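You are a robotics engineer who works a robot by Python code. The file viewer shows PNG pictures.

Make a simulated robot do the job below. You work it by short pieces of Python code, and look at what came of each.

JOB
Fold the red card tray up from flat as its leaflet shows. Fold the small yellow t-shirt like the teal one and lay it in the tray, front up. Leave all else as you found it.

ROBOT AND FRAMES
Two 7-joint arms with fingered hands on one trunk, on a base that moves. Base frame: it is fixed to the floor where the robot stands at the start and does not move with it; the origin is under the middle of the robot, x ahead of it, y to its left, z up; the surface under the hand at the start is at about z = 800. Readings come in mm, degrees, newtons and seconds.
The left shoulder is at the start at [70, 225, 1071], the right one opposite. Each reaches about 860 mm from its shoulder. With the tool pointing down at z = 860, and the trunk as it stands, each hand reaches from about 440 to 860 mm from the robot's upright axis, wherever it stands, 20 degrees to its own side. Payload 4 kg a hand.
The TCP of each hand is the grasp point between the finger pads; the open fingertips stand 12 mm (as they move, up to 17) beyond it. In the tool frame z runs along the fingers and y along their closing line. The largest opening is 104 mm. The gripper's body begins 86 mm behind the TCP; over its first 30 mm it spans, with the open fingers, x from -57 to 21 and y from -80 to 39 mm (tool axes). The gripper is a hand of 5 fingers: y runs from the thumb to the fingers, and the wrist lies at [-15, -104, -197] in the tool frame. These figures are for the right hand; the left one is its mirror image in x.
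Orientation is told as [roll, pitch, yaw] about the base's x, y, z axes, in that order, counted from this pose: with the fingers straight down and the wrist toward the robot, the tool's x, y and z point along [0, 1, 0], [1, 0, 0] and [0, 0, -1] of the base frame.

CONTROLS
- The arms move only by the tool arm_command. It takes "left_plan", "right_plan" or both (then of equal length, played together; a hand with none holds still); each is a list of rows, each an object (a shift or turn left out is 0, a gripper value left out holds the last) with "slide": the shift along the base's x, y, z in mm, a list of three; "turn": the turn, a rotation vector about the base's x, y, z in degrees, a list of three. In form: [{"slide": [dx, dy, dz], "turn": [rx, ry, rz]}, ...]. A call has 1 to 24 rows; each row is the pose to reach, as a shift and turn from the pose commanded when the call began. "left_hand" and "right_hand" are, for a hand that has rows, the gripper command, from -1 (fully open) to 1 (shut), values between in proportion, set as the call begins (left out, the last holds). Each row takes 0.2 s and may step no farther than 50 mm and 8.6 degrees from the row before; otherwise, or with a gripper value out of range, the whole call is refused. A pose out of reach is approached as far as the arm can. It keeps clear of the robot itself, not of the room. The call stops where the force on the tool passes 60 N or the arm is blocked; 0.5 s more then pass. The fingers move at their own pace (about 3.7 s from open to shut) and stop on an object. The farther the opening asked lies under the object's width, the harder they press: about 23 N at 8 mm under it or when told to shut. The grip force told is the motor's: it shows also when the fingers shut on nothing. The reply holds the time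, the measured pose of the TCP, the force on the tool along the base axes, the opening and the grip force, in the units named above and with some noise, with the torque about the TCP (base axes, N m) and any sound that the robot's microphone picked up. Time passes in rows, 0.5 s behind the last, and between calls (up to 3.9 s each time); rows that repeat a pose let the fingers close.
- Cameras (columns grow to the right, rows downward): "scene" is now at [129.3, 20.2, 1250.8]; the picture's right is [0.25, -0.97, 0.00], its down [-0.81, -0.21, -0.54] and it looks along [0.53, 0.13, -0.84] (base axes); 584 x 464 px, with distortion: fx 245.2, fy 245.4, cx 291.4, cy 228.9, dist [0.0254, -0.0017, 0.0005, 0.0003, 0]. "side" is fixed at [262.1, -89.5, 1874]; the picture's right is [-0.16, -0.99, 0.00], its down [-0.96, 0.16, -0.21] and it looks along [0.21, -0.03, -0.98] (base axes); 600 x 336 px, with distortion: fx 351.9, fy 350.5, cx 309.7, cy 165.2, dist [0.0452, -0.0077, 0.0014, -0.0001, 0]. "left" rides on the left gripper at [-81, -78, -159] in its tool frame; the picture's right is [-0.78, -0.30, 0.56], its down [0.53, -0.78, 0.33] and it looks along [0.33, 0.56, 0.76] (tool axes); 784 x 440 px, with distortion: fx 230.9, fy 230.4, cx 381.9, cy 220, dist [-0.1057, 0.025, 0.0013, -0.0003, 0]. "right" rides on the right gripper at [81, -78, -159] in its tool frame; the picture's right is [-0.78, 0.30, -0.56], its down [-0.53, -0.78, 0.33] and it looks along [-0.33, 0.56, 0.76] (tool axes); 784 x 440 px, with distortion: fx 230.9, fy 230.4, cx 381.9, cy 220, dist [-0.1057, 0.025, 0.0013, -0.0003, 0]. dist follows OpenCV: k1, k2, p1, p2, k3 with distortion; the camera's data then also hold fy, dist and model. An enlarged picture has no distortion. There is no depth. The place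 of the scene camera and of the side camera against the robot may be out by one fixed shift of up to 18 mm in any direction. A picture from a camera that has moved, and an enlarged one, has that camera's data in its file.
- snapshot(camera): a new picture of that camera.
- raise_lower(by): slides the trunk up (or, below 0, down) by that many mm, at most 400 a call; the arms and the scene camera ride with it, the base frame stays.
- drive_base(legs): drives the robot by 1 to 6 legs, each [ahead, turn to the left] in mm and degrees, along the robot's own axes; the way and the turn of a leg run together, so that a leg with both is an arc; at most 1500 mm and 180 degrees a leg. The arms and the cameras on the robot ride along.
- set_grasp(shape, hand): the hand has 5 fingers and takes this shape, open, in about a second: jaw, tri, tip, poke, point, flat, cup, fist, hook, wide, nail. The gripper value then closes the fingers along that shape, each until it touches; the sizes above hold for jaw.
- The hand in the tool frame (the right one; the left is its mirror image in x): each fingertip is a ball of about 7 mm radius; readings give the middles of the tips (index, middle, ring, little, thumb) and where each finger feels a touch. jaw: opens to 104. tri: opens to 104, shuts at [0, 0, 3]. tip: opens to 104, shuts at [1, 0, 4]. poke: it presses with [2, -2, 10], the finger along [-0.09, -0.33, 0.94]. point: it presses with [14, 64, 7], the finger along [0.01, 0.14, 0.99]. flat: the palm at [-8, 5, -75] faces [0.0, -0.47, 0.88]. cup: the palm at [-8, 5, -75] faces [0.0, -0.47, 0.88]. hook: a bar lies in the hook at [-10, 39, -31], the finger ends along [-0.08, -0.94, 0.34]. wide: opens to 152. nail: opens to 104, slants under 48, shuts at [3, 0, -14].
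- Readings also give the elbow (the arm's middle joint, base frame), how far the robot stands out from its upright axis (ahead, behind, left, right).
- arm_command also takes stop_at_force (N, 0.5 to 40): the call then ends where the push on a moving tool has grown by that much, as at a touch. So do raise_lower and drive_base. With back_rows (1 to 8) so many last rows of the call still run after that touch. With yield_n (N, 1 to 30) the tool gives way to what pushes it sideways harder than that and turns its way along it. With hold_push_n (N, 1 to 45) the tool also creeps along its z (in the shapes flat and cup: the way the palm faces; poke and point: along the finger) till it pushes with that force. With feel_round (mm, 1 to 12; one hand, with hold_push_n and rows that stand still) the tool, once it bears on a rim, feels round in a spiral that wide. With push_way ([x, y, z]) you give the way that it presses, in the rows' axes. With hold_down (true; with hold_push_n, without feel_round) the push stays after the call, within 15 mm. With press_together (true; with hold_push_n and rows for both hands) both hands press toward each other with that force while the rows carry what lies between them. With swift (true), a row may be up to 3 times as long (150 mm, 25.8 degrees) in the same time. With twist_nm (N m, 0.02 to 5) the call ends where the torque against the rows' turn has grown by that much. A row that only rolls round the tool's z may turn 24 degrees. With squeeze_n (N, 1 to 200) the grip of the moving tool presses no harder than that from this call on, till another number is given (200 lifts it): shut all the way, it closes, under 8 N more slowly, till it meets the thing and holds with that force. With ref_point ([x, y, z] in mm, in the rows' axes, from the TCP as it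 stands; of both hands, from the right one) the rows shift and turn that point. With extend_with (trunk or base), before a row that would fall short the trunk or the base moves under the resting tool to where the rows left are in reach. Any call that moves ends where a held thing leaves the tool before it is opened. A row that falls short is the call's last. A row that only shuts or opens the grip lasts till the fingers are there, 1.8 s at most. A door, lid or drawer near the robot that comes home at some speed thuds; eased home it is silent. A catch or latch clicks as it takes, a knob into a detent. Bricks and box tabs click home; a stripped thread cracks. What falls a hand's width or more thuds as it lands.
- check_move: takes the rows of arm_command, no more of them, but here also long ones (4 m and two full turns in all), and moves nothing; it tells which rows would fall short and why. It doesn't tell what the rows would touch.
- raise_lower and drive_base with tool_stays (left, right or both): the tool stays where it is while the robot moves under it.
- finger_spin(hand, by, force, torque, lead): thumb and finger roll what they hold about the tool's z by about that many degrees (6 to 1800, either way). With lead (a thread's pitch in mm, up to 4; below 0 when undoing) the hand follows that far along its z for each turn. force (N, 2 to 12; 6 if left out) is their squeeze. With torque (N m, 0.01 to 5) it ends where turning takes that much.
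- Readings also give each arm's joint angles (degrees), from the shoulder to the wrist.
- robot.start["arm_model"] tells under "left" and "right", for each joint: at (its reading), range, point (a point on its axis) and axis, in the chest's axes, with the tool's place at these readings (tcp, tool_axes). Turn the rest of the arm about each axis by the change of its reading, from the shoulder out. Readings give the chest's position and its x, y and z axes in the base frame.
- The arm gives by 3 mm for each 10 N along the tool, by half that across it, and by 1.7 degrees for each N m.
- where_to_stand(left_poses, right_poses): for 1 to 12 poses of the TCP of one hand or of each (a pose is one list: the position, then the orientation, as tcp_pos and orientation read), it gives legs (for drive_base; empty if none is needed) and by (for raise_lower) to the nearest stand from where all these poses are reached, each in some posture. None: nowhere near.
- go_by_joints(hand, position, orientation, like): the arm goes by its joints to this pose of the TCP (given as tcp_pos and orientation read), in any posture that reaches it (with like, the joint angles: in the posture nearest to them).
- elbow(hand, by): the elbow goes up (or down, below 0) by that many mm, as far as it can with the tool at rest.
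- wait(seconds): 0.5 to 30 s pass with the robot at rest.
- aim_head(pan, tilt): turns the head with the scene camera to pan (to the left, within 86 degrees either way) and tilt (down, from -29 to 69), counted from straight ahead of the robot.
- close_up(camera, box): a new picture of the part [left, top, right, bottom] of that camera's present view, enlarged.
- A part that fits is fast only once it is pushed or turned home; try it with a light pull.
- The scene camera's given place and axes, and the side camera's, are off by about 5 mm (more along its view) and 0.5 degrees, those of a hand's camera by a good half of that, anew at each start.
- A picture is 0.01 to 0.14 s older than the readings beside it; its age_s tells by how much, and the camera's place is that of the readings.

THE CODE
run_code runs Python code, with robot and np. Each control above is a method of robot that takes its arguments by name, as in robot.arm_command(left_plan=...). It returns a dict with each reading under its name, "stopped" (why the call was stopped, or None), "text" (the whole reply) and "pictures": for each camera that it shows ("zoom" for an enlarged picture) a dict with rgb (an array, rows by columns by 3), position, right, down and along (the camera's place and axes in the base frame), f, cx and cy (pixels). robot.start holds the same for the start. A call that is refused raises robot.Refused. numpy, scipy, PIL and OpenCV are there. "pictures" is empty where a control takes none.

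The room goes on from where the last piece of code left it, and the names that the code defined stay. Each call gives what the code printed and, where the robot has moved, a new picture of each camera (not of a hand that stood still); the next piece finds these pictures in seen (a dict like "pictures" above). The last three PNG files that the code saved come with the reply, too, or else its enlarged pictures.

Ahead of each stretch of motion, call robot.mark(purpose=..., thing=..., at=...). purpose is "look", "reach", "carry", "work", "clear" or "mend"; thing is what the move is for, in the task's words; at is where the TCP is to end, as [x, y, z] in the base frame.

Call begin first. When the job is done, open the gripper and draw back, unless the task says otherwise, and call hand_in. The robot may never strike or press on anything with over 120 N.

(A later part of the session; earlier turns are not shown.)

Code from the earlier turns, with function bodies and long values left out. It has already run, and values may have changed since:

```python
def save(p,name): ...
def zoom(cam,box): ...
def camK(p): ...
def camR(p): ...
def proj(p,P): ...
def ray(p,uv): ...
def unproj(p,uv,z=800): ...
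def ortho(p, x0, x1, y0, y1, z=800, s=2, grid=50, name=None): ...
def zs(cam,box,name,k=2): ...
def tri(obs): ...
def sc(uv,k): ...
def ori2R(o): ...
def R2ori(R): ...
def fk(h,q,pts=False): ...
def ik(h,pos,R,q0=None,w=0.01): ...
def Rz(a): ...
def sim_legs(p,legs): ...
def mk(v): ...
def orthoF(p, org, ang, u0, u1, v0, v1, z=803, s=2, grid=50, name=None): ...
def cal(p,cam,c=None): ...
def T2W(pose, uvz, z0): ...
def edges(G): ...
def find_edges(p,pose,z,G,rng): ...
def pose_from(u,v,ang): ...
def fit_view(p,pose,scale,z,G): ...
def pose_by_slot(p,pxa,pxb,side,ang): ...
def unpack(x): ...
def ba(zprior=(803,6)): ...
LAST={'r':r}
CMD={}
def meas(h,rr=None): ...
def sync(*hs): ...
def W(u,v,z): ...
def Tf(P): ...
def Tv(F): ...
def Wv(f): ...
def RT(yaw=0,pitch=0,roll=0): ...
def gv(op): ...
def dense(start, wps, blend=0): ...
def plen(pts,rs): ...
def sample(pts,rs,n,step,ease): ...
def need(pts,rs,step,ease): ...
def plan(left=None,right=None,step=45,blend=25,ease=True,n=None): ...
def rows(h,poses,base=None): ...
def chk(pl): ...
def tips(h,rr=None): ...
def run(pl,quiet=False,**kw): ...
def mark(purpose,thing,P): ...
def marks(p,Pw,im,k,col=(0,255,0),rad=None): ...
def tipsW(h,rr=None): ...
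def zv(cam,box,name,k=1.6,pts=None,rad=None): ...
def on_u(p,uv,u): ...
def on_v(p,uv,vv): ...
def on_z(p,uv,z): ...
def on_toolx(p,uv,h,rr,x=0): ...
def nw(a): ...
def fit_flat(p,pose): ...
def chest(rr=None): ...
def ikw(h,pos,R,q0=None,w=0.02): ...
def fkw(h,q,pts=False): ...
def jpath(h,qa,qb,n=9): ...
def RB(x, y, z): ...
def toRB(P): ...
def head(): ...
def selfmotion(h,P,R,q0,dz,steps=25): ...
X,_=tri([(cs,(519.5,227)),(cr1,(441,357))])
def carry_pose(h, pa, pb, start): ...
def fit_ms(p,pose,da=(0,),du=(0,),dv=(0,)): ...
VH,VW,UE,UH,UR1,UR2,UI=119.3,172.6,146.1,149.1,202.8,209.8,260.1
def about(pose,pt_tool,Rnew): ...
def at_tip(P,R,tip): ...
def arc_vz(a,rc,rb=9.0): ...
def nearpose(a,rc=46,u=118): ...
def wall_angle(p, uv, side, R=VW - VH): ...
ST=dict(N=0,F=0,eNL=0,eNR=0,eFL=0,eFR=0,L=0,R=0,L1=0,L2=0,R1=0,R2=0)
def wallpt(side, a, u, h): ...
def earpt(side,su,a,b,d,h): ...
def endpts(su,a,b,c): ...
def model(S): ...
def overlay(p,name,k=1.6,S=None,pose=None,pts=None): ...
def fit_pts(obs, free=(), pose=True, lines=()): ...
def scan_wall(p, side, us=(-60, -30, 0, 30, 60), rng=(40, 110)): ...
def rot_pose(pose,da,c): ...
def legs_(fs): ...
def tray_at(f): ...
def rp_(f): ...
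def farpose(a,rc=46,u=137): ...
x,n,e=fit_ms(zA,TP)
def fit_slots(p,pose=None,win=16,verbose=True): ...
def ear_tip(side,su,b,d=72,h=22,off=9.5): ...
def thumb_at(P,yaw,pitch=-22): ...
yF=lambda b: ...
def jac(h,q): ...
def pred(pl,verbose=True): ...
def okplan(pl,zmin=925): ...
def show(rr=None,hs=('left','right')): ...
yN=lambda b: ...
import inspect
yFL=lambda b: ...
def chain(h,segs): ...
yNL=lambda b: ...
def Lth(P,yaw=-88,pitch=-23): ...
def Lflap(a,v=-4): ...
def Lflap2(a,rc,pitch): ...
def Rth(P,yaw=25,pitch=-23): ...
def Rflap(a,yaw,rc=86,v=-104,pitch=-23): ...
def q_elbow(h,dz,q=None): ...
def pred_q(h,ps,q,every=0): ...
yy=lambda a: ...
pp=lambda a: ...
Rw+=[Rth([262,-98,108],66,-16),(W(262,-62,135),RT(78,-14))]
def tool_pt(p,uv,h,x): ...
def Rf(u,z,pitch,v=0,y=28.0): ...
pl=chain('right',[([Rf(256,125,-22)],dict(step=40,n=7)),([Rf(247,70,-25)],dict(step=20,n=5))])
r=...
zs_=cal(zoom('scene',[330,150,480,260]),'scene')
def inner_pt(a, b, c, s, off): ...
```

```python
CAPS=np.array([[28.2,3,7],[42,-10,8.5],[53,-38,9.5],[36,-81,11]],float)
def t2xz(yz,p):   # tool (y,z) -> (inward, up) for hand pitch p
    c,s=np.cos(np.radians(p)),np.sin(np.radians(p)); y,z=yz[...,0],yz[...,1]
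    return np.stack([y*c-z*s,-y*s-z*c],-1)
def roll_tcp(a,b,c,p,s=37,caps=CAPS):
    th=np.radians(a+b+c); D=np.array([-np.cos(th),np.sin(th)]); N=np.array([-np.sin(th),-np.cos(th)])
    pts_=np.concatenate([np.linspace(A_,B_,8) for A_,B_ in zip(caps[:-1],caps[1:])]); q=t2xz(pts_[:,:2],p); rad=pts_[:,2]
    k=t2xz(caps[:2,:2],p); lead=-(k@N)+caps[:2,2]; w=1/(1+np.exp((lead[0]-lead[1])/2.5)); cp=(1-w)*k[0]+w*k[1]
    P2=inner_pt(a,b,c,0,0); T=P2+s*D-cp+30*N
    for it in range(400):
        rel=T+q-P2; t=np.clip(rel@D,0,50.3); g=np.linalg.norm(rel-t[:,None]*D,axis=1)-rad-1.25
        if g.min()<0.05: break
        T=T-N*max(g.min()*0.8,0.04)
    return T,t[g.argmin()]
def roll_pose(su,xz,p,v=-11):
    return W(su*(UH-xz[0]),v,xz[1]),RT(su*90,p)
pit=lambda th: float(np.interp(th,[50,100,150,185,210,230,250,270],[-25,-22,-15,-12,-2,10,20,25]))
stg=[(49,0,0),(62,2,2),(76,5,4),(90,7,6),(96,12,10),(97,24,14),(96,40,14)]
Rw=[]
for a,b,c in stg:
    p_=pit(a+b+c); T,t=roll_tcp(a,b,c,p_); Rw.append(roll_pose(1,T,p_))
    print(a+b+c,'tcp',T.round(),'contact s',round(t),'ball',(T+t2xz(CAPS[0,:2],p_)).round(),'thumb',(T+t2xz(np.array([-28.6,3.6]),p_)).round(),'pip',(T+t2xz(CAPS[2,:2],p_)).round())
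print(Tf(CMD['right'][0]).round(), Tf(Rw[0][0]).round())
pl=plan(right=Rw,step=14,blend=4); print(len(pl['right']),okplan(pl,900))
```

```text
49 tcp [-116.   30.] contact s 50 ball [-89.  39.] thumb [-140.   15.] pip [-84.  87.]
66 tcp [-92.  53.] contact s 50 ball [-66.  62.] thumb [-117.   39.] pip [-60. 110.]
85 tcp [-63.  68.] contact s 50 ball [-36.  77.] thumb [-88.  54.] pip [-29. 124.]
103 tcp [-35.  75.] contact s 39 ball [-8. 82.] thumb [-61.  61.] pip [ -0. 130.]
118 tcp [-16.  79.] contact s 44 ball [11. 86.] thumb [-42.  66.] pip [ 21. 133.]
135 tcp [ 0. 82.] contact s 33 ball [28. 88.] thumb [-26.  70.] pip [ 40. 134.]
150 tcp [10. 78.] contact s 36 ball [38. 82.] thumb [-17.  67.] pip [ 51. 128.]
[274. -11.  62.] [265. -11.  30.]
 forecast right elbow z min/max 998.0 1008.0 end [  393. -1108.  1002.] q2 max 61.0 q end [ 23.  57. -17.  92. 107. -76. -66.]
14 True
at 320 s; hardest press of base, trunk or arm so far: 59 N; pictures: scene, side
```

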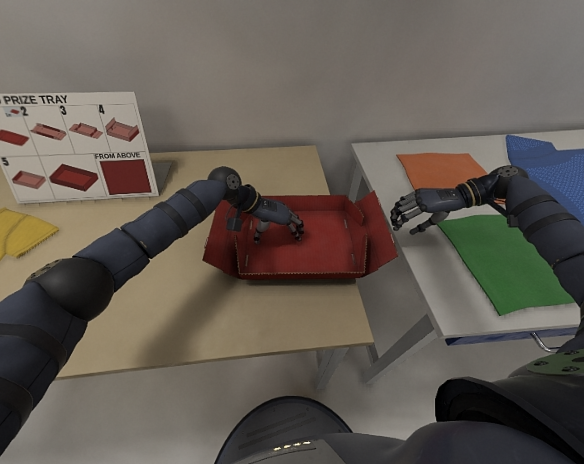

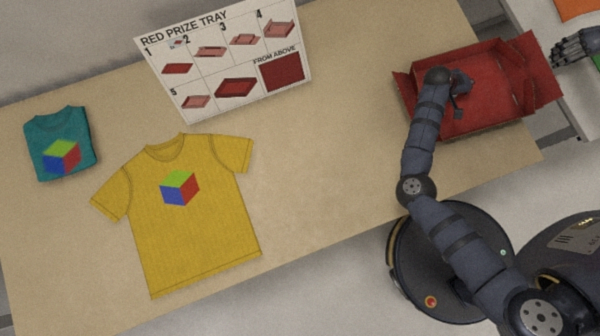

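```python
Rw=[roll_pose(1,np.array(t),-25) for t in ((-108,55),(-88,63),(-62,71))]+Rw[3:]
pl=plan(right=Rw,step=13,blend=4); print(len(pl['right']))
mark('work','roll the right inner wall over the ears',pl['right'][-1][0])
if okplan(pl,900): r=run(pl)
print(tips('right').round(1)[[1,4]], r['right_fingertips'])
ST.update(R=96,R1=40,R2=14,eNR=100,eFR=100)
zs_=cal(zoom('scene',[290,165,440,290]),'scene'); overlay(zs_,'b.png',k=1.6)
zl_=zv('left',[220,0,500,190],'a.png',k=1.4)
```

```text
13
 forecast right elbow z min/max 1001.0 1009.0 end [  393. -1108.  1002.] q2 max 61.0 q end [ 23.  57. -17.  92. 107. -76. -66.]
L tcp [-59.3   0.3   9.8] rpy [  0.7  -1.7 -84.5] F [-5.  2. 22.] open 93.7 grip 0.1 elbow [304.0, -365.0, 1026.0] q2 2.1
R tcp [141.4 -11.   79.4] rpy [ -0.  -15.2  89.8] F [5.9 0.5 2.4] open 40.3 grip 0.0 elbow [395.0, -1109.0, 1002.0] q2 57.6
 t 324.3 stopped None {'left_still pressing with': 22, 'left_touch': [None, [8.2, 62.1, 11.6], None, None, [-3.1, -65.6, 7.1]], 'right_touch': [[9.8, 26.4, 12.4], [-11.0, 31.5, 10.6], None, None, None]}
[[114.   -0.3  83. ]
 [168.1 -11.1  68.4]] [[6.1, 24.8, 4.3], [-10.7, 27.4, 3.7], [-27.7, 27.8, 1.2], [-43.1, 31.8, -11.9], [0.0, -28.6, 3.6]]
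at 326 s; hardest press of base, trunk or arm so far: 59 N; pictures: scene, right, side, b.png, a.png
```

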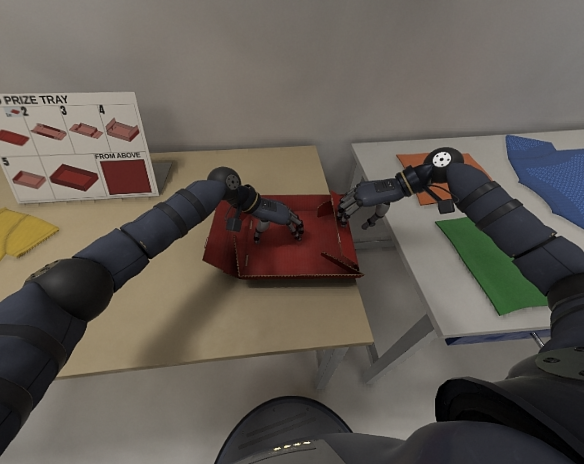

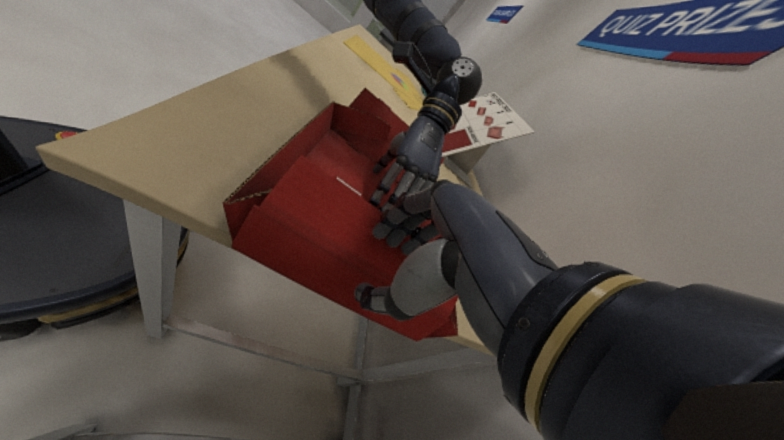

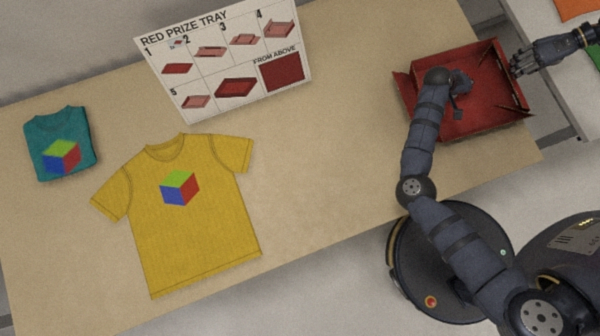

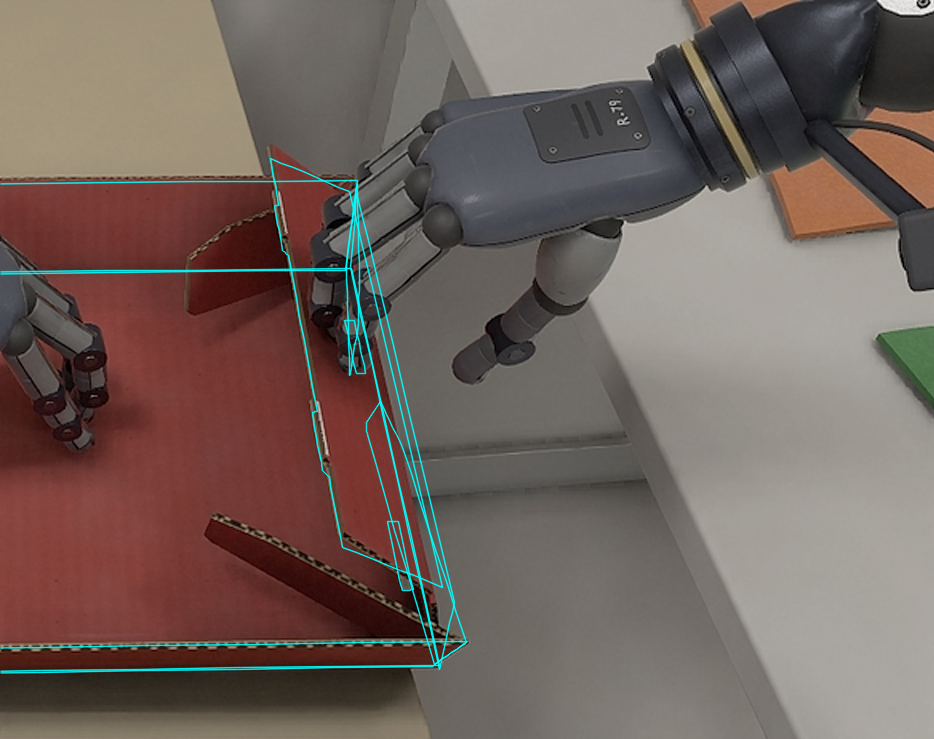

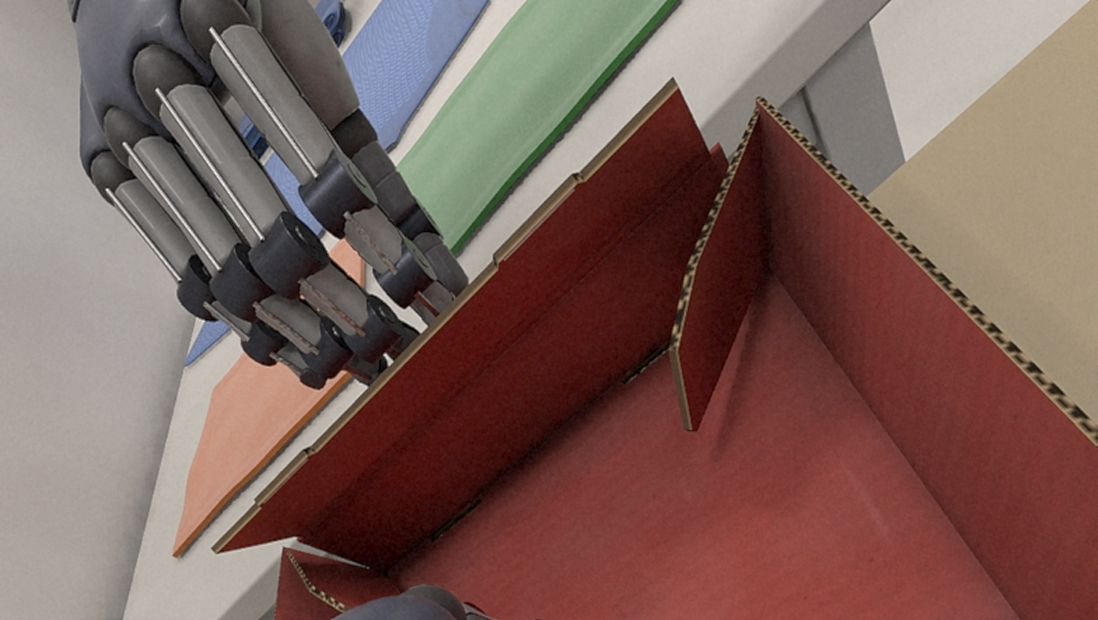

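```python
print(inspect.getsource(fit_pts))
zr_=zv('right',[200,110,480,350],'c.png',k=1.3)
for n_,uv,v in (('outer top near',(719,146),-120.8),('tip near',(674,82),-113.7),('tip far',(215,551),113.7),('outer top far',(298,538),120.8)):
    print(n_,on_v(zl_,sc(uv,1.4),v).round(1))
for n_,uv,v in (('tip near',(343,547),-113.7),('tip far',(270,147),113.7)):
    print(n_,on_v(zs_,sc(uv,1.6),v).round(1))
X,e=tri([zl_,zs_],[sc((676,347),1.4),sc((214,516),1.6)]) if True else (0,0); print('near ear tip top',Tf(X).round(1),e)
print('near wall top corner',on_u(zl_,sc((759,99),1.4),146.5).round(1),'far',on_u(zl_,sc((286,549),1.4),146.5).round(1))
```

```text
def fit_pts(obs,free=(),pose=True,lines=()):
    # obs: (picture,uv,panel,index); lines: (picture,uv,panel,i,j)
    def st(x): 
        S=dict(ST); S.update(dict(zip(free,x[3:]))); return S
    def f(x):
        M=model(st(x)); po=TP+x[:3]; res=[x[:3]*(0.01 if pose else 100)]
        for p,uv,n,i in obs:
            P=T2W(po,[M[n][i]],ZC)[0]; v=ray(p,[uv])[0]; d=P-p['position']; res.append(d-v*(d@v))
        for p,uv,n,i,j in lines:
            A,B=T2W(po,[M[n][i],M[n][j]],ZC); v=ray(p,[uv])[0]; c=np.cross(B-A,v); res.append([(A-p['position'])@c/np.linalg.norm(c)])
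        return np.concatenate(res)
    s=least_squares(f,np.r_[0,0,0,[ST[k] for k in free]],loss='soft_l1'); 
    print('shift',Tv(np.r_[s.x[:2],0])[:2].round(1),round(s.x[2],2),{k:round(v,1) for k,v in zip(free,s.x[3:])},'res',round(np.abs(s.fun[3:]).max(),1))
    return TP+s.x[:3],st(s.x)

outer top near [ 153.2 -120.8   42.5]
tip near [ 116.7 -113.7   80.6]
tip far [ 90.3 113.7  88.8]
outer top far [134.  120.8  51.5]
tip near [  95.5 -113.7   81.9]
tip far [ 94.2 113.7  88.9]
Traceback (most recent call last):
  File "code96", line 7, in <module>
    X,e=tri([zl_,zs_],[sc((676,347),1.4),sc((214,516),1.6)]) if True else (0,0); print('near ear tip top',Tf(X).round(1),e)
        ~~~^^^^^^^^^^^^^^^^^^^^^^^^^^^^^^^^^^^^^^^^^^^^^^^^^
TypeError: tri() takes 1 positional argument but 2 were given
at 328 s; hardest press of base, trunk or arm so far: 59 N; pictures: c.png
```

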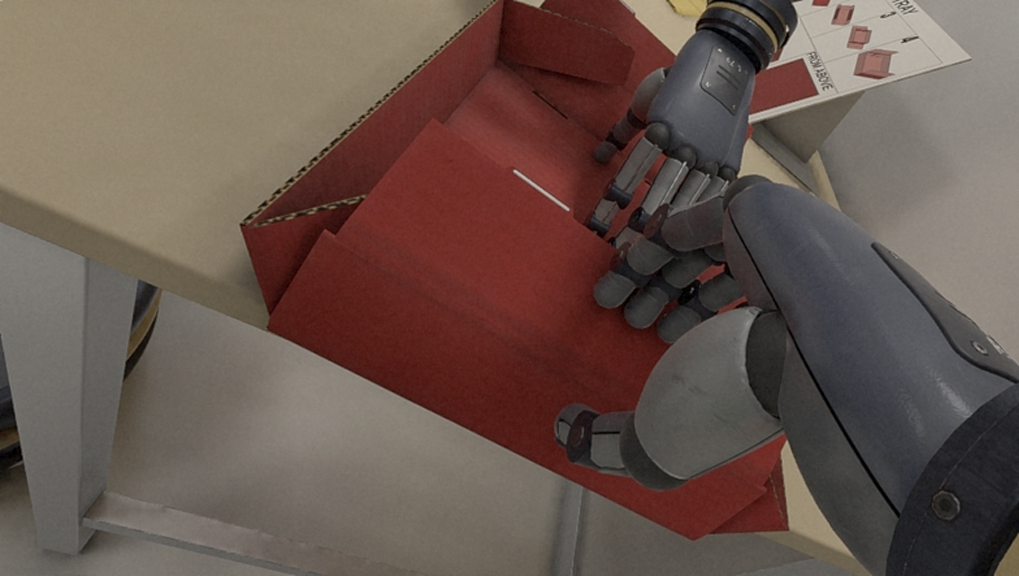

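```python
ST.update(R=105,R1=20,R2=15,eNR=140,eFR=140)
obs=[(zl_,sc((719,146),1.4),'outR',3),(zl_,sc((674,82),1.4),'inR',11),(zl_,sc((215,551),1.4),'inR',2),(zl_,sc((298,538),1.4),'outR',2),
 (zs_,sc((343,547),1.6),'inR',11),(zs_,sc((270,147),1.6),'inR',2),
 (zr_,sc((324,231),1.3),'outR',3),(zr_,sc((432,120),1.3),'inR',11),(zr_,sc((268,328),1.3),'outR',0),(zr_,sc((692,538),1.3),'outR',1),
 (zl_,sc((676,347),1.4),'earNR',3),(zs_,sc((214,516),1.6),'earNR',3),(zs_,sc((187,259),1.6),'earFR',3),(zs_,sc((188,313),1.6),'earFR',1),
 (zl_,sc((759,99),1.4),'earNR',5),(zs_,sc((466,642),1.6),'earNR',5),(zl_,sc((286,549),1.4),'earFR',5),(zr_,sc((243,223),1.3),'earNR',5)]
TPf,STf=fit_pts(obs,free=('R','R1','R2','eNR','eFR','N','F'))
overlay(zl_,'a.png',k=1.4,S=STf,pose=TPf); overlay(zr_,'c.png',k=1.3,S=STf,pose=TPf)
```

```text
shift [-2.9  1.5] -0.0 {'R': np.float64(103.7), 'R1': np.float64(-15.1), 'R2': np.float64(54.3), 'eNR': np.float64(148.2), 'eFR': np.float64(145.5), 'N': np.float64(67.8), 'F': np.float64(70.3)} res 3.9
at 328 s; hardest press of base, trunk or arm so far: 59 N; pictures: a.png, c.png
```

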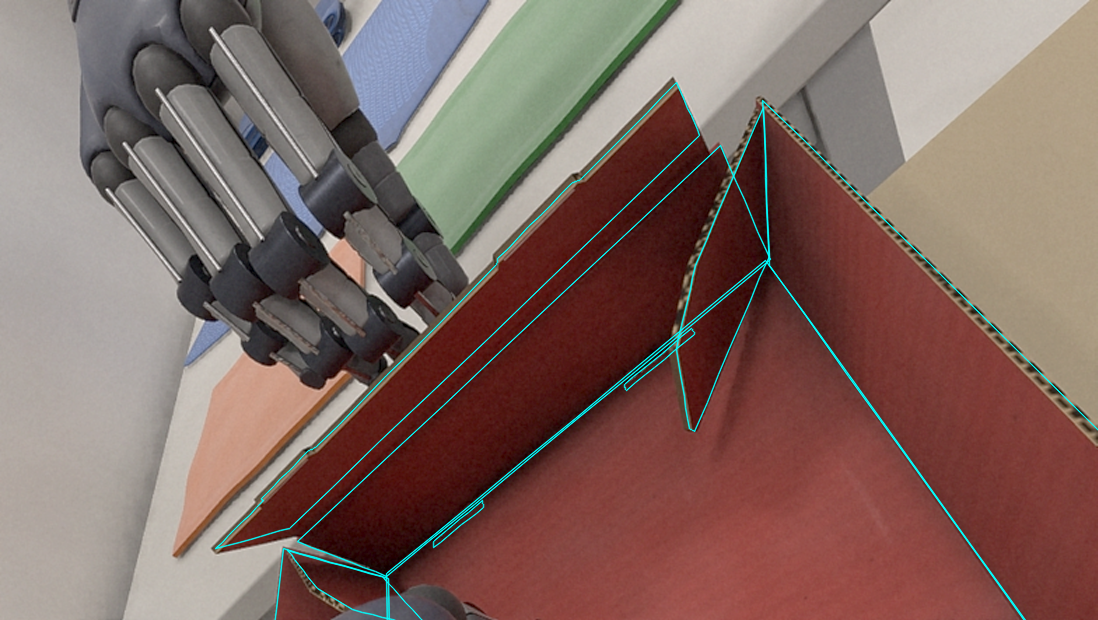

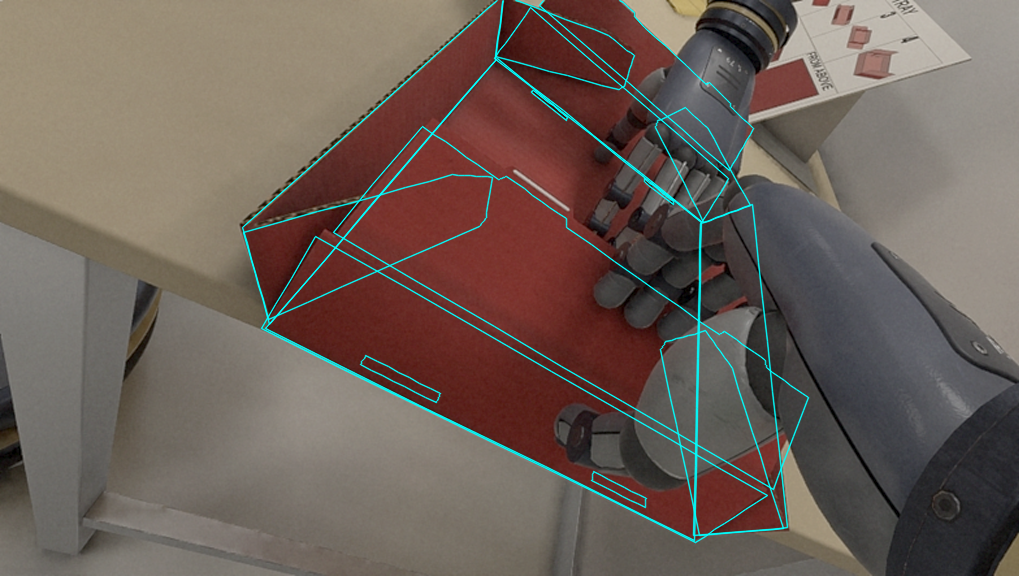

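```python
back=[roll_pose(1,np.array(t),p_) for t,p_ in (((-2,82),-17),((-18,80),-20),((-36,76),-22),((-62,71),-25),((-88,64),-25),((-106,58),-25))]
pl=plan(right=back,step=22,blend=4)
mark('mend','right inner wall: ease back so that the ears return',pl['right'][-1][0])
r=run(pl,quiet=True); print(r['stopped'])
ST.update(R=58,R1=2,R2=2,eNR=86,eFR=86)
zs_=cal(zoom('scene',[180,150,440,330]),'scene'); TP=fit_slots(zs_); overlay(zs_,'b.png',k=1.6)
zl_=zv('left',[220,0,500,190],'a.png',k=1.4)
for sd_ in (-1,1): print(sd_, scan_wall(zs_,sd_,[-100,-50,60,100],(55,95)))
```

```text
None
slots 4 shift [ 0.  -0.1] -0.04 res 0.3
-1 (np.float64(65.0), 28.6)
1 (np.float64(60.5), 3.0)
at 332 s; hardest press of base, trunk or arm so far: 59 N; pictures: scene, right, side, b.png, a.png
```

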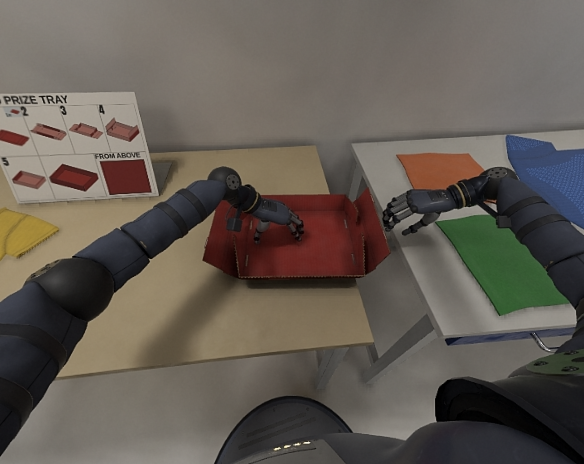

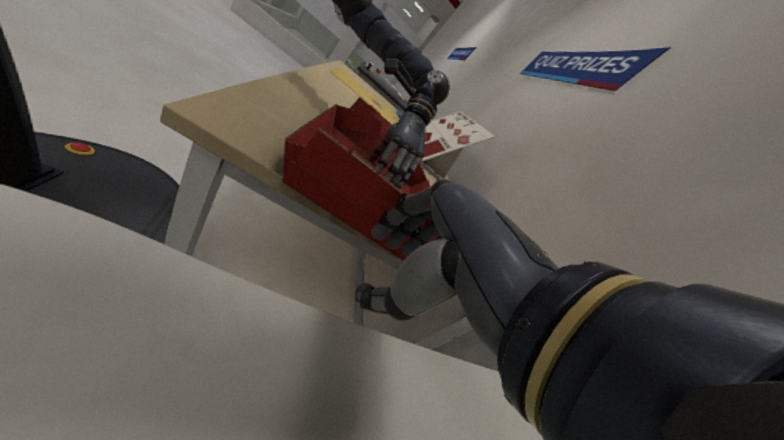

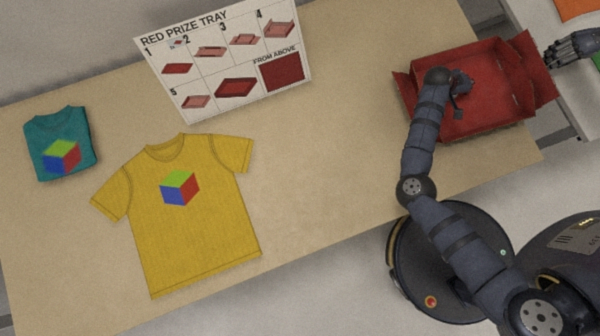

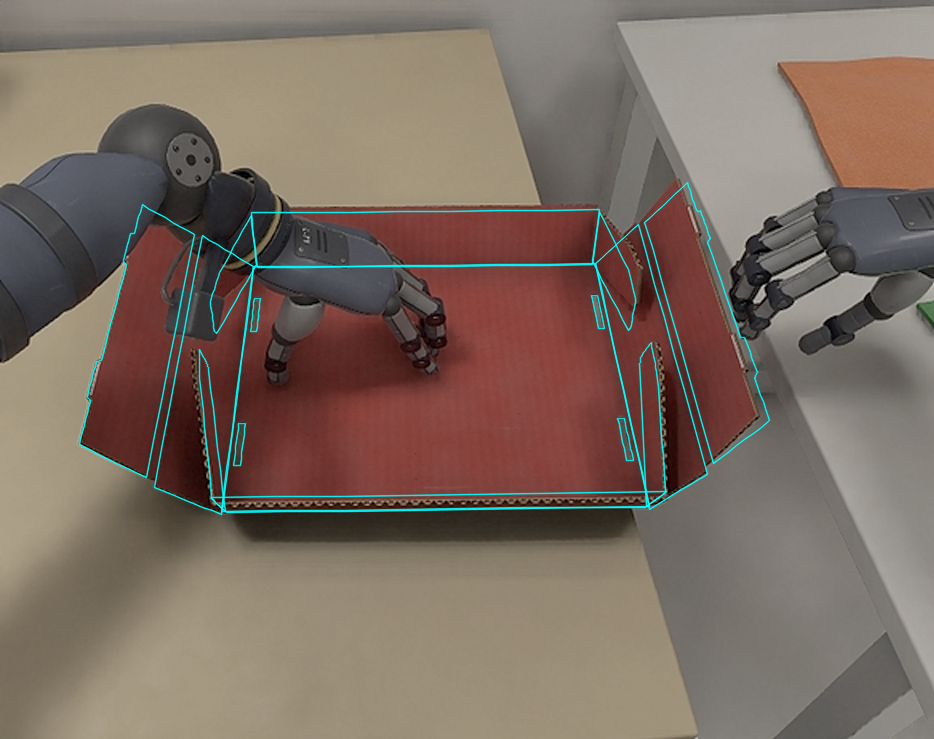

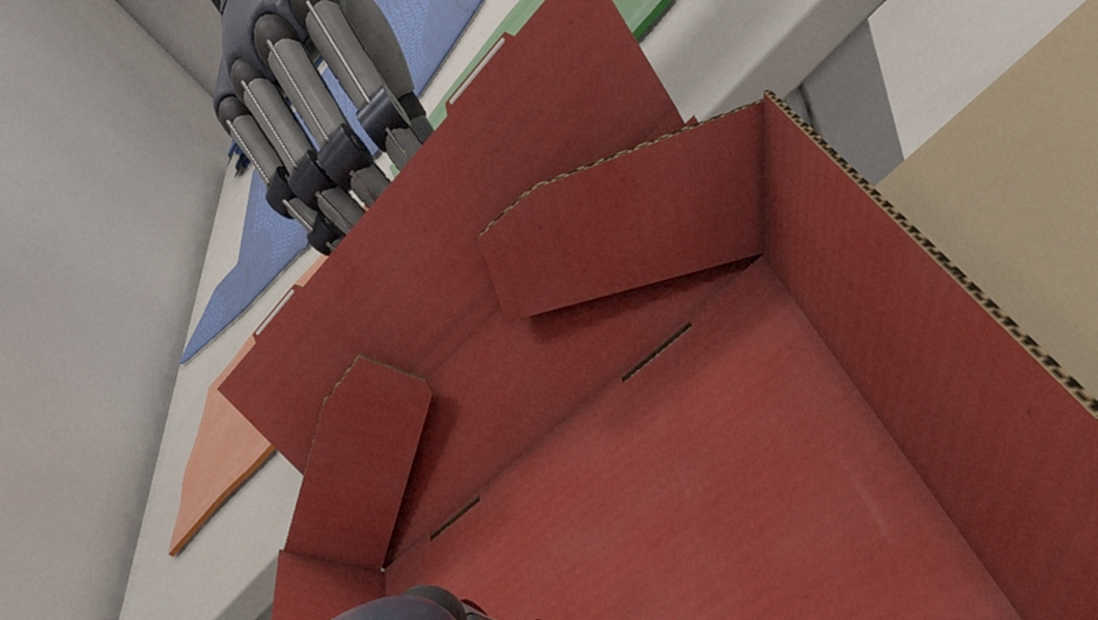

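```python
obs=[(zl_,sc((766,93),1.4),'earNR',5),(zl_,sc((280,551),1.4),'earFR',5),(zl_,sc((480,235),1.4),'earNR',3),(zl_,sc((360,357),1.4),'earFR',3),(zl_,sc((528,316),1.4),'earNR',1),(zl_,sc((431,392),1.4),'earFR',1),
 (zl_,sc((219,388),1.4),'inR',2),(zl_,sc((694,119),1.4),'outR',3),(zs_,sc((756,416),1.6),'inR',11),(zs_,sc((679,179),1.6),'inR',2),(zs_,sc((658,344),1.6),'earNR',3),(zs_,sc((193,350),1.6),'earNL',3),(zs_,sc((666,497),1.6),'earNR',5)]
TPf,STf=fit_pts(obs,free=('R','R1','eNR','eFR','N','F','eNL'),pose=False); ST.update(STf)
sync('left'); P,R_=CMD['left']
Lw=[(P+[0,0,75],R_),(W(-110,0,135),RT(-84,-2)),(W(-165,0,135),RT(-84,-4))]
pl=plan(left=Lw,step=42,blend=20)
mark('reach','left ears, to stand the long walls upright',Lw[-1][0])
if okplan(pl):
    r=run(pl,quiet=True); print(r['stopped'])
    if not r['stopped']:
        r=robot.set_grasp(shape='flat',hand='left'); LAST['r']=r; sync('left'); show(r); print(r['left_fingertips'])
zs_=cal(zoom('scene',[120,130,330,300]),'scene'); overlay(zs_,'b.png',k=1.6)
zr_=zv('right',[300,40,500,200],'a.png',k=1.4)
```

```text
shift [-0.  0.] 0.0 {'R': np.float64(58.2), 'R1': np.float64(11.2), 'eNR': np.float64(84.5), 'eFR': np.float64(85.8), 'N': np.float64(66.5), 'F': np.float64(64.0), 'eNL': np.float64(79.0)} res 2.9
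 forecast left elbow z min/max 1037.0 1080.0 end [ 276. -286. 1077.] q2 max 16.0 q end [ 73.  16. -66.  67. 100. -76. -55.]
None
L tcp [-167.    -1.6  119.7] rpy [ -0.7  -2.1 -84. ] F [ 0.4  0.1 -1.5] open 0.0 grip 0.0 elbow [278.0, -287.0, 1072.0] q2 16.3
R tcp [255.3  -8.5  56.1] rpy [  0.  -24.7  90.1] F [1.2 0.  0.5] open 40.3 grip 0.0 elbow [371.0, -1131.0, 1007.0] q2 60.5
 t 335.8 stopped None {}
[[-10.8, 93.1, -20.8], [11.2, 102.8, -14.9], [31.5, 91.5, -17.6], [52.6, 71.1, -31.3], [-46.9, 52.0, -44.4]]
at 336 s; hardest press of base, trunk or arm so far: 59 N; pictures: scene, left, side, b.png, a.png
```

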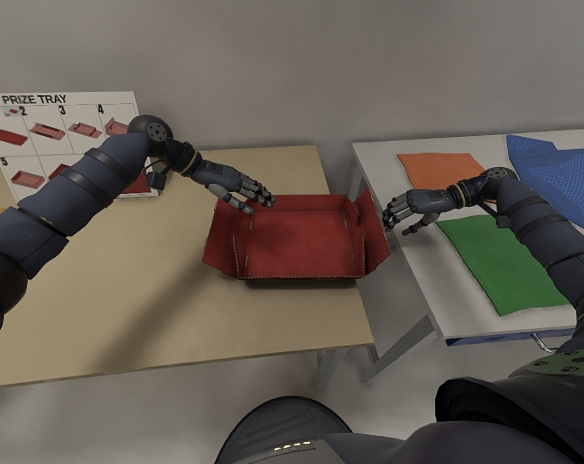

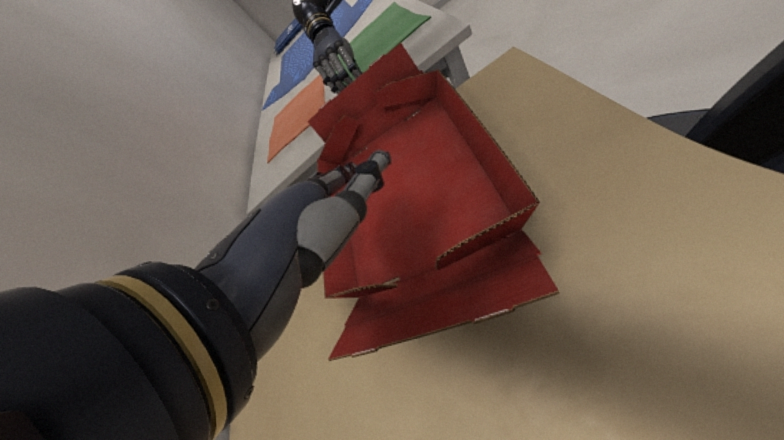

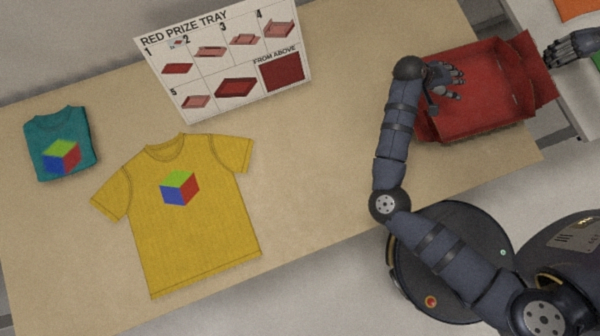

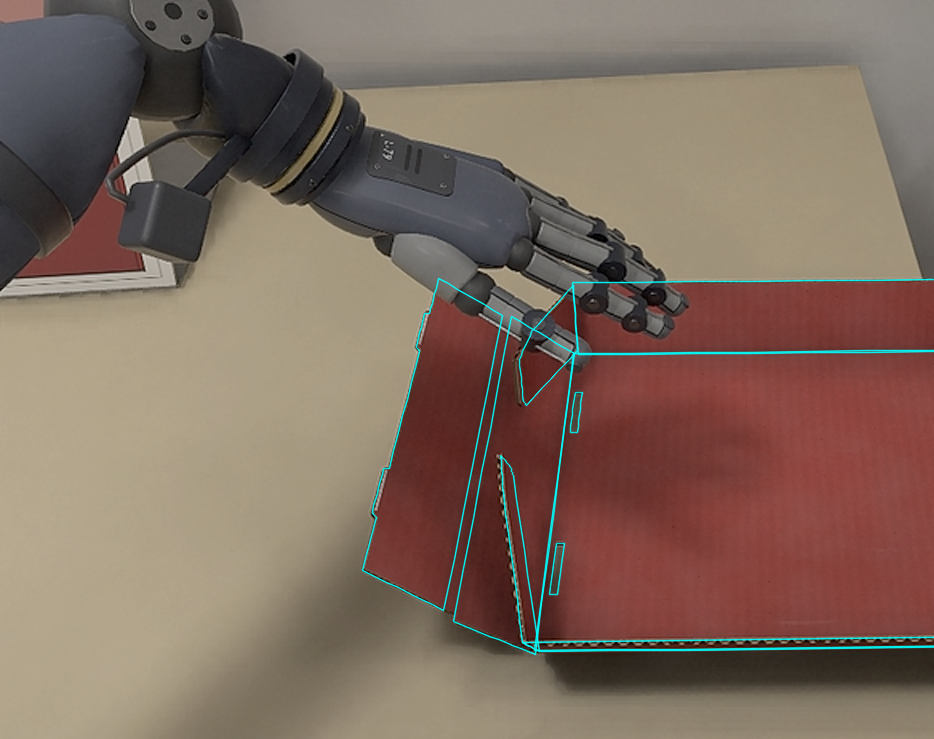

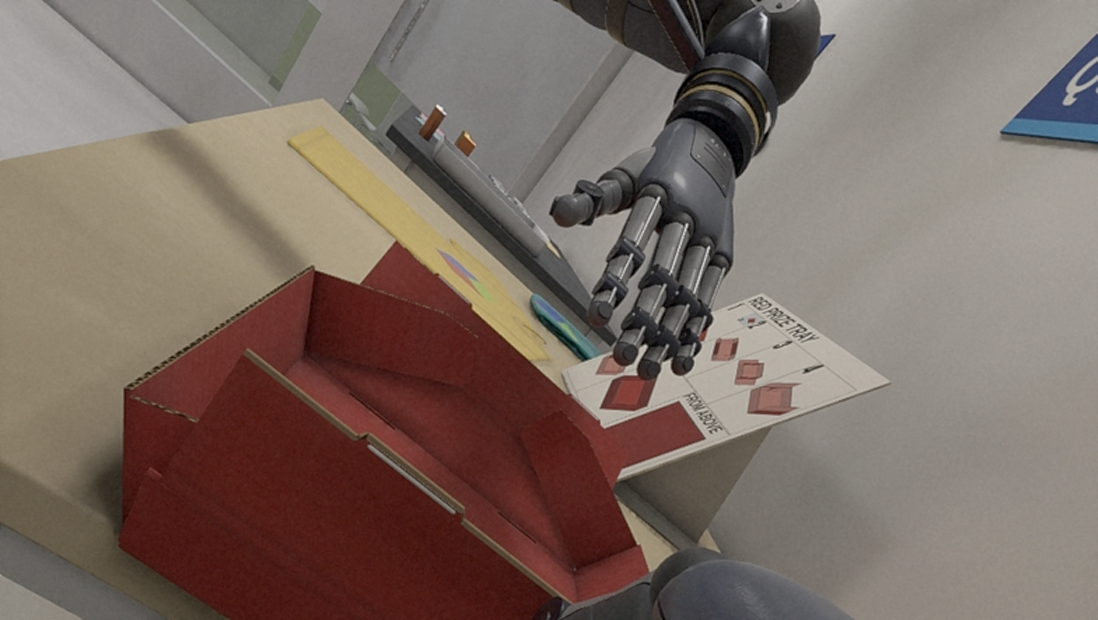

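```python
P,R_=meas('left')
def tl(X): return R_.T@(X-P)
for n_,a,b in (('th tip',(573,354),(567,209)),('th ip',(537,324),(590,197)),('th mcp',(475,292),(621,188)),('th base',(432,263),(643,174)),('i tip',(660,326),(600,311)),('i pip',(595,300),(627,257)),('i mcp',(521,254),(653,196))):
    o=tri([(zs_,sc(a,1.6)),(zr_,sc(b,1.4))]); print(n_,tl(o[0]).round(),np.round(o[1],1))
zq=zv('right',[400,50,460,140],'a.png',k=2)
zq2=zv('left',[250,130,430,310],'c.png',k=1.8)
zq3=zv('side',[395,45,475,115],'d.png',k=2)
```

```text
th tip [-49.  51. -45.] [0.8 0.8]
th ip [-40.  35. -58.] [0.2 0.2]
th mcp [-25.   7. -73.] [2.5 2.5]
th base [-16. -10. -87.] [3.1 3.1]
i tip [-11.  94. -21.] [0.3 0.3]
i pip [-12.  63. -48.] [2.6 2.6]
i mcp [-12.  31. -81.] [0.8 0.8]
at 336 s; hardest press of base, trunk or arm so far: 59 N; pictures: a.png, c.png, d.png
```

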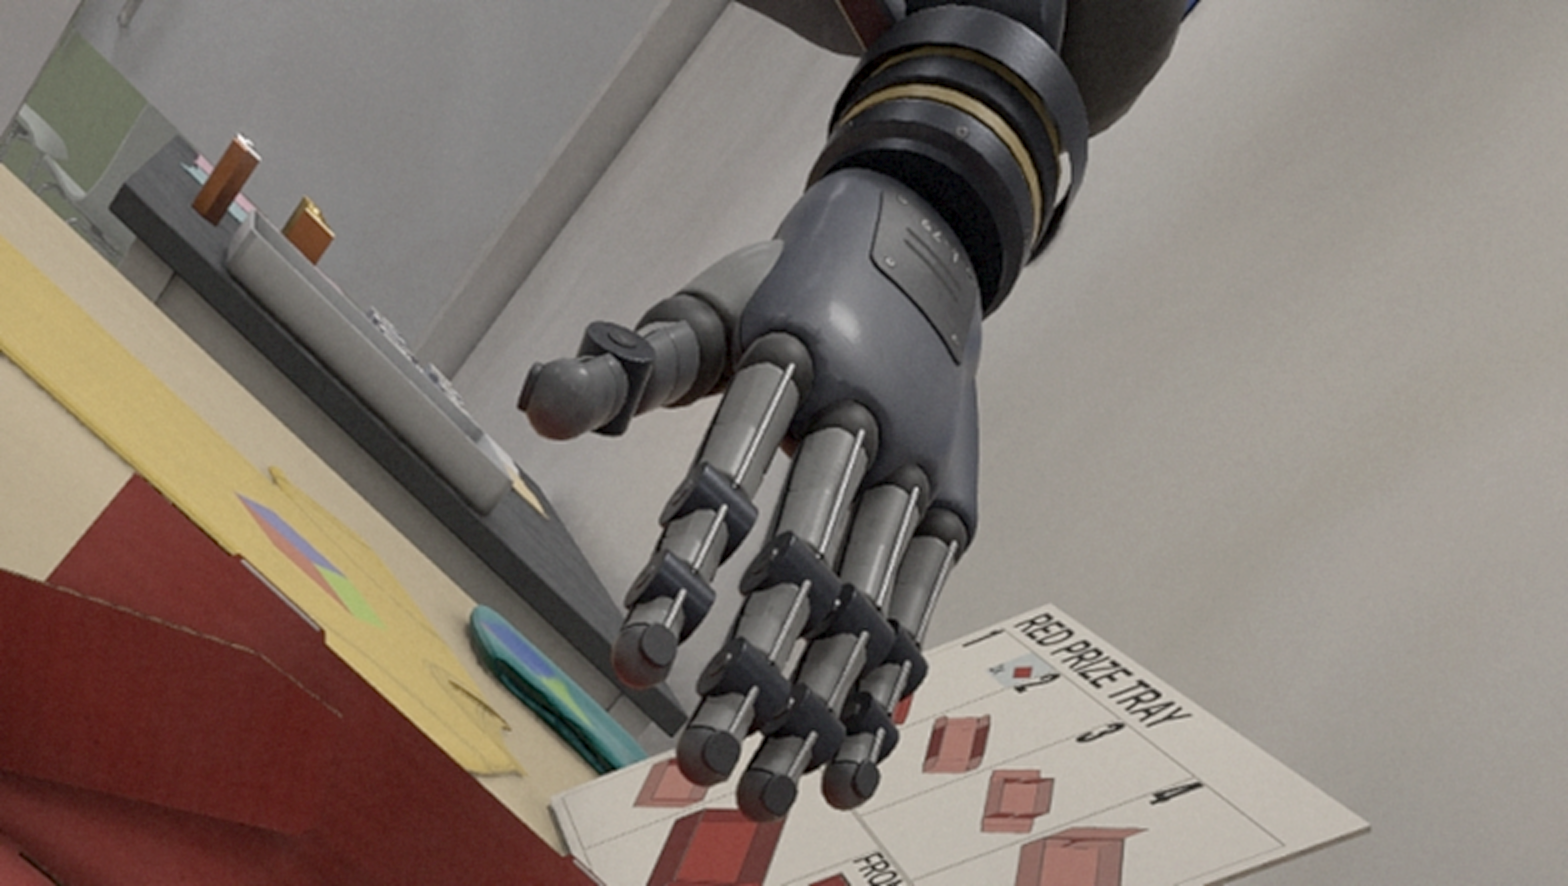

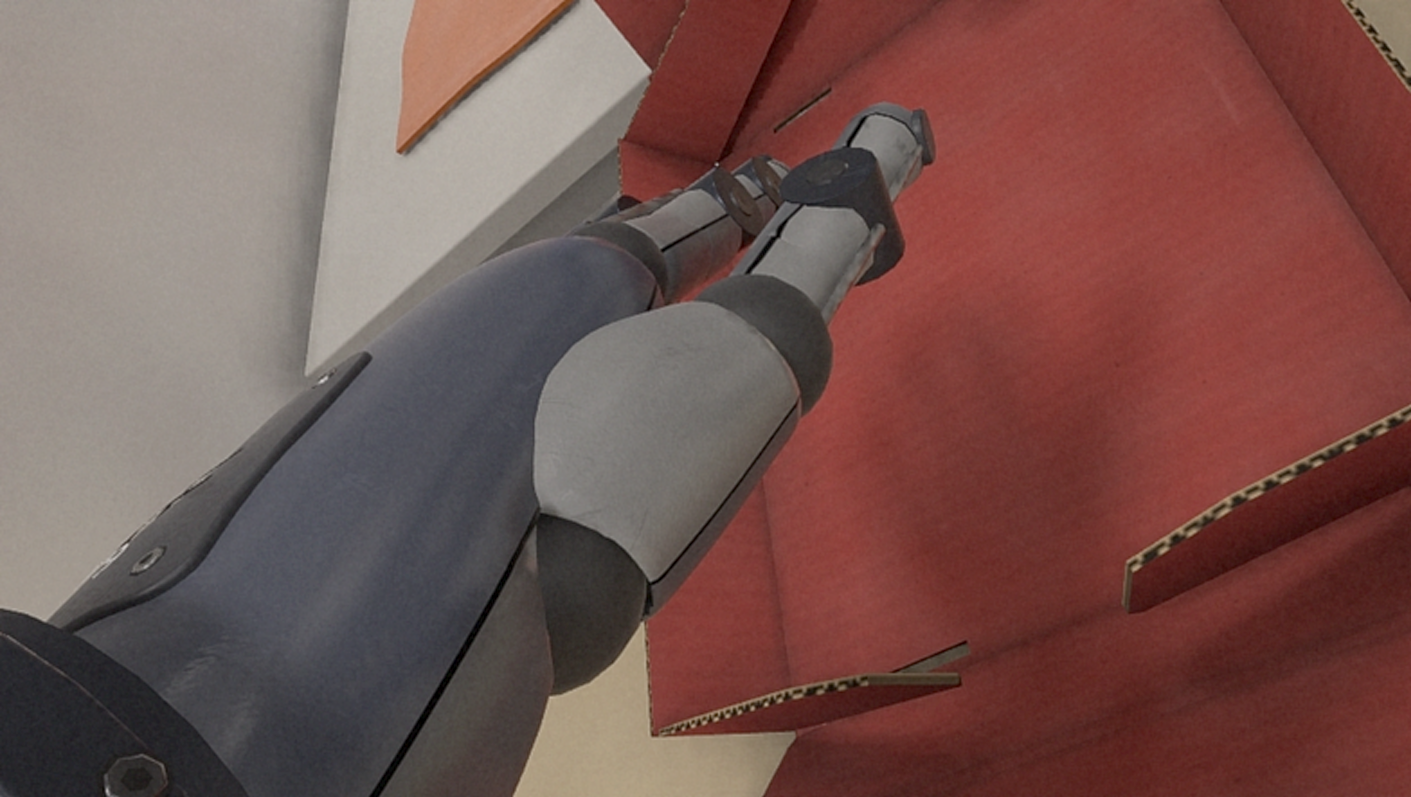

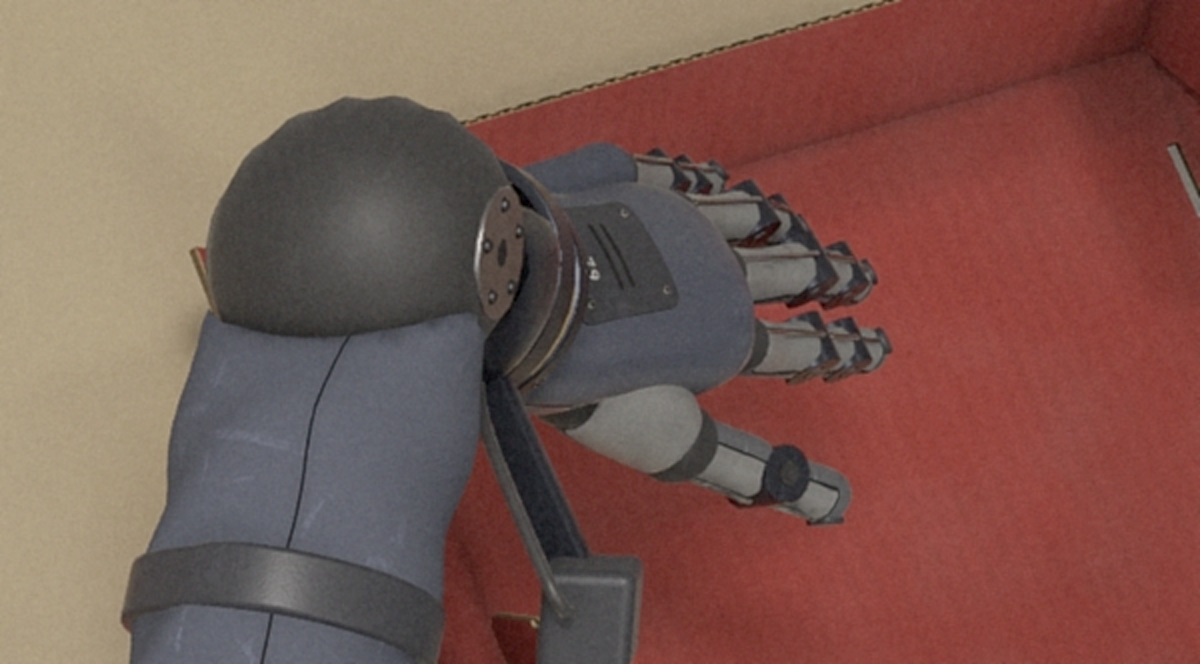

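```python
MID70=np.array([11,42.0,4.0]); TH70=np.array([0,-42.3,3.3])
def H2(yaw,z,pitch=23,F=(-30,-81)): return at_tip(W(F[0],F[1],z),RT(yaw,pitch),MID70)
for y in (-20,-25,-35,-45,-53,-57):
    P,R_=H2(y,7); print(y,'thumb',Tf(P+R_@TH70).round(),'ip',Tf(P+R_@[0,-46,-18]).round(),'index',Tf(P+R_@[-6,42,4]).round(),'wrist',Tf(P+R_@[15,-104,-197]).round())
def camview(h,pose,pts):
    P,R_=pose; s=-1 if h=='left' else 1
    pos=P+R_@[81*s,-78,-159]; right=R_@[-0.78,0.30*s,-0.56*s]; down=R_@[-0.53*s,-0.78,0.33]; al=R_@[-0.33*s,0.56,0.76]
    d=np.array(pts)-pos; return np.c_[382+231*(d@right)/(d@al),220+230*(d@down)/(d@al)].round(),Tf(pos).round()
print(camview('left',H2(-53,7),[W(146,-119,25),W(146,0,25),W(146,119,25),W(100,60,25)]))
sync('left')
pl=plan(left=[(W(-120,-60,135),RT(-55,10)),H2(-22,75),H2(-22,14)],step=40,blend=20); print(len(pl['left'])); okplan(pl)
```

```text
-20 thumb [ -46. -157.   41.] ip [ -44. -153.   62.] index [-14. -87.   7.] wrist [ -53. -132.  249.]
-25 thumb [ -53. -156.   41.] ip [ -51. -151.   62.] index [-15. -88.   7.] wrist [ -57. -130.  249.]
-35 thumb [ -65. -151.   41.] ip [ -63. -147.   62.] index [-16. -91.   7.] wrist [ -65. -124.  249.]
-45 thumb [ -77. -143.   41.] ip [ -73. -140.   62.] index [-18. -93.   7.] wrist [ -72. -118.  249.]
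-53 thumb [ -85. -136.   41.] ip [ -81. -133.   62.] index [-20. -95.   7.] wrist [ -77. -111.  249.]
-57 thumb [ -89. -132.   41.] ip [ -85. -130.   62.] index [-21. -95.   7.] wrist [ -79. -108.  249.]
(array([[412.,  18.],
       [297.,  49.],
       [221.,  69.],
       [253., 102.]]), array([ -12., -183.,  204.]))
11
 forecast left elbow z min/max 1061.0 1098.0 end [ 314. -356. 1061.] q2 max 20.0 q end [ 72.   3. -88.  90.  61. -82.  51.]
at 336 s; hardest press of base, trunk or arm so far: 59 N; pictures: scene, side
```

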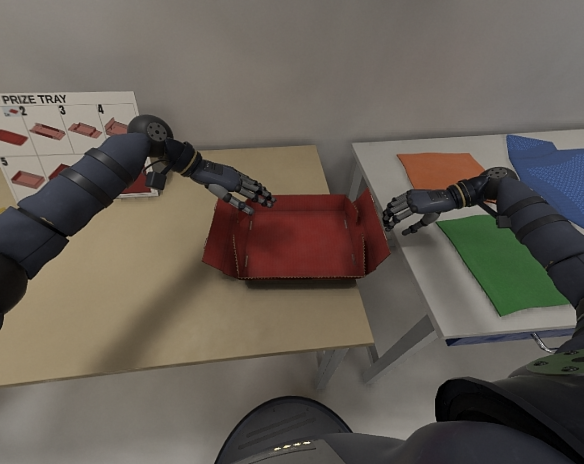

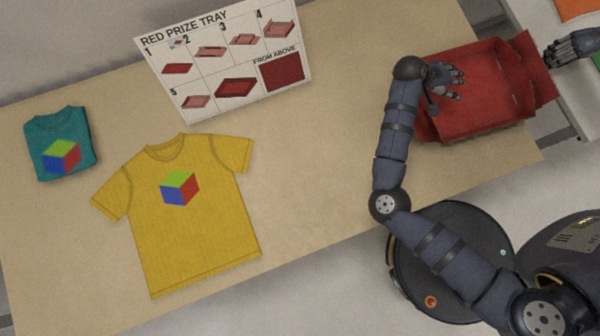

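```python
F2=(-30,-79)
mark('reach','tray base and near wall, to hold them',H2(-18,14,F=F2)[0])
r=robot.set_grasp(shape='jaw',hand='left'); LAST['r']=r; sync('left')
pl=plan(left=[(W(-115,-62,135),RT(-52,10)),H2(-18,72,F=F2),H2(-18,14,F=F2)],step=40,blend=20)
if okplan(pl): r=run(pl,left_hand=gv(70))
print(tips('left').round(1), r['left_fingertips'])
zs_=cal(zoom('scene',[200,160,400,320]),'scene'); TP=fit_slots(zs_); overlay(zs_,'b.png',k=1.6)
```

```text
forecast left elbow z min/max 1060.0 1098.0 end [ 315. -359. 1060.] q2 max 20.0 q end [ 72.   2. -88.  90.  61. -83.  55.]
L tcp [ -31.  -117.7   34. ] rpy [  0.   22.6 -18. ] F [-1.4 -0.6 -0.9] open 70.8 grip 0.1 elbow [315.0, -358.0, 1062.0] q2 2.5
R tcp [255.5  -8.5  55.9] rpy [  0.  -24.7  90.1] F [0.9 0.3 0.5] open 40.3 grip 0.1 elbow [371.0, -1130.9, 1007.0] q2 60.5
 t 339.6 stopped None {}
[[ -13.4  -84.    14. ]
 [ -30.2  -78.9   14.1]
 [ -43.7  -71.3   17.8]
 [ -58.6  -61.3   29.6]
 [ -43.6 -157.1   47.7]] [[-6.3, 42.3, 4.1], [11.2, 41.9, 4.1], [26.4, 43.3, -0.5], [43.7, 43.3, -13.3], [-0.2, -43.5, 3.3]]
slots 3 shift [-0.4 -0.4] 0.03 res 0.3
at 340 s; hardest press of base, trunk or arm so far: 59 N; pictures: scene, left, side, b.png
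```

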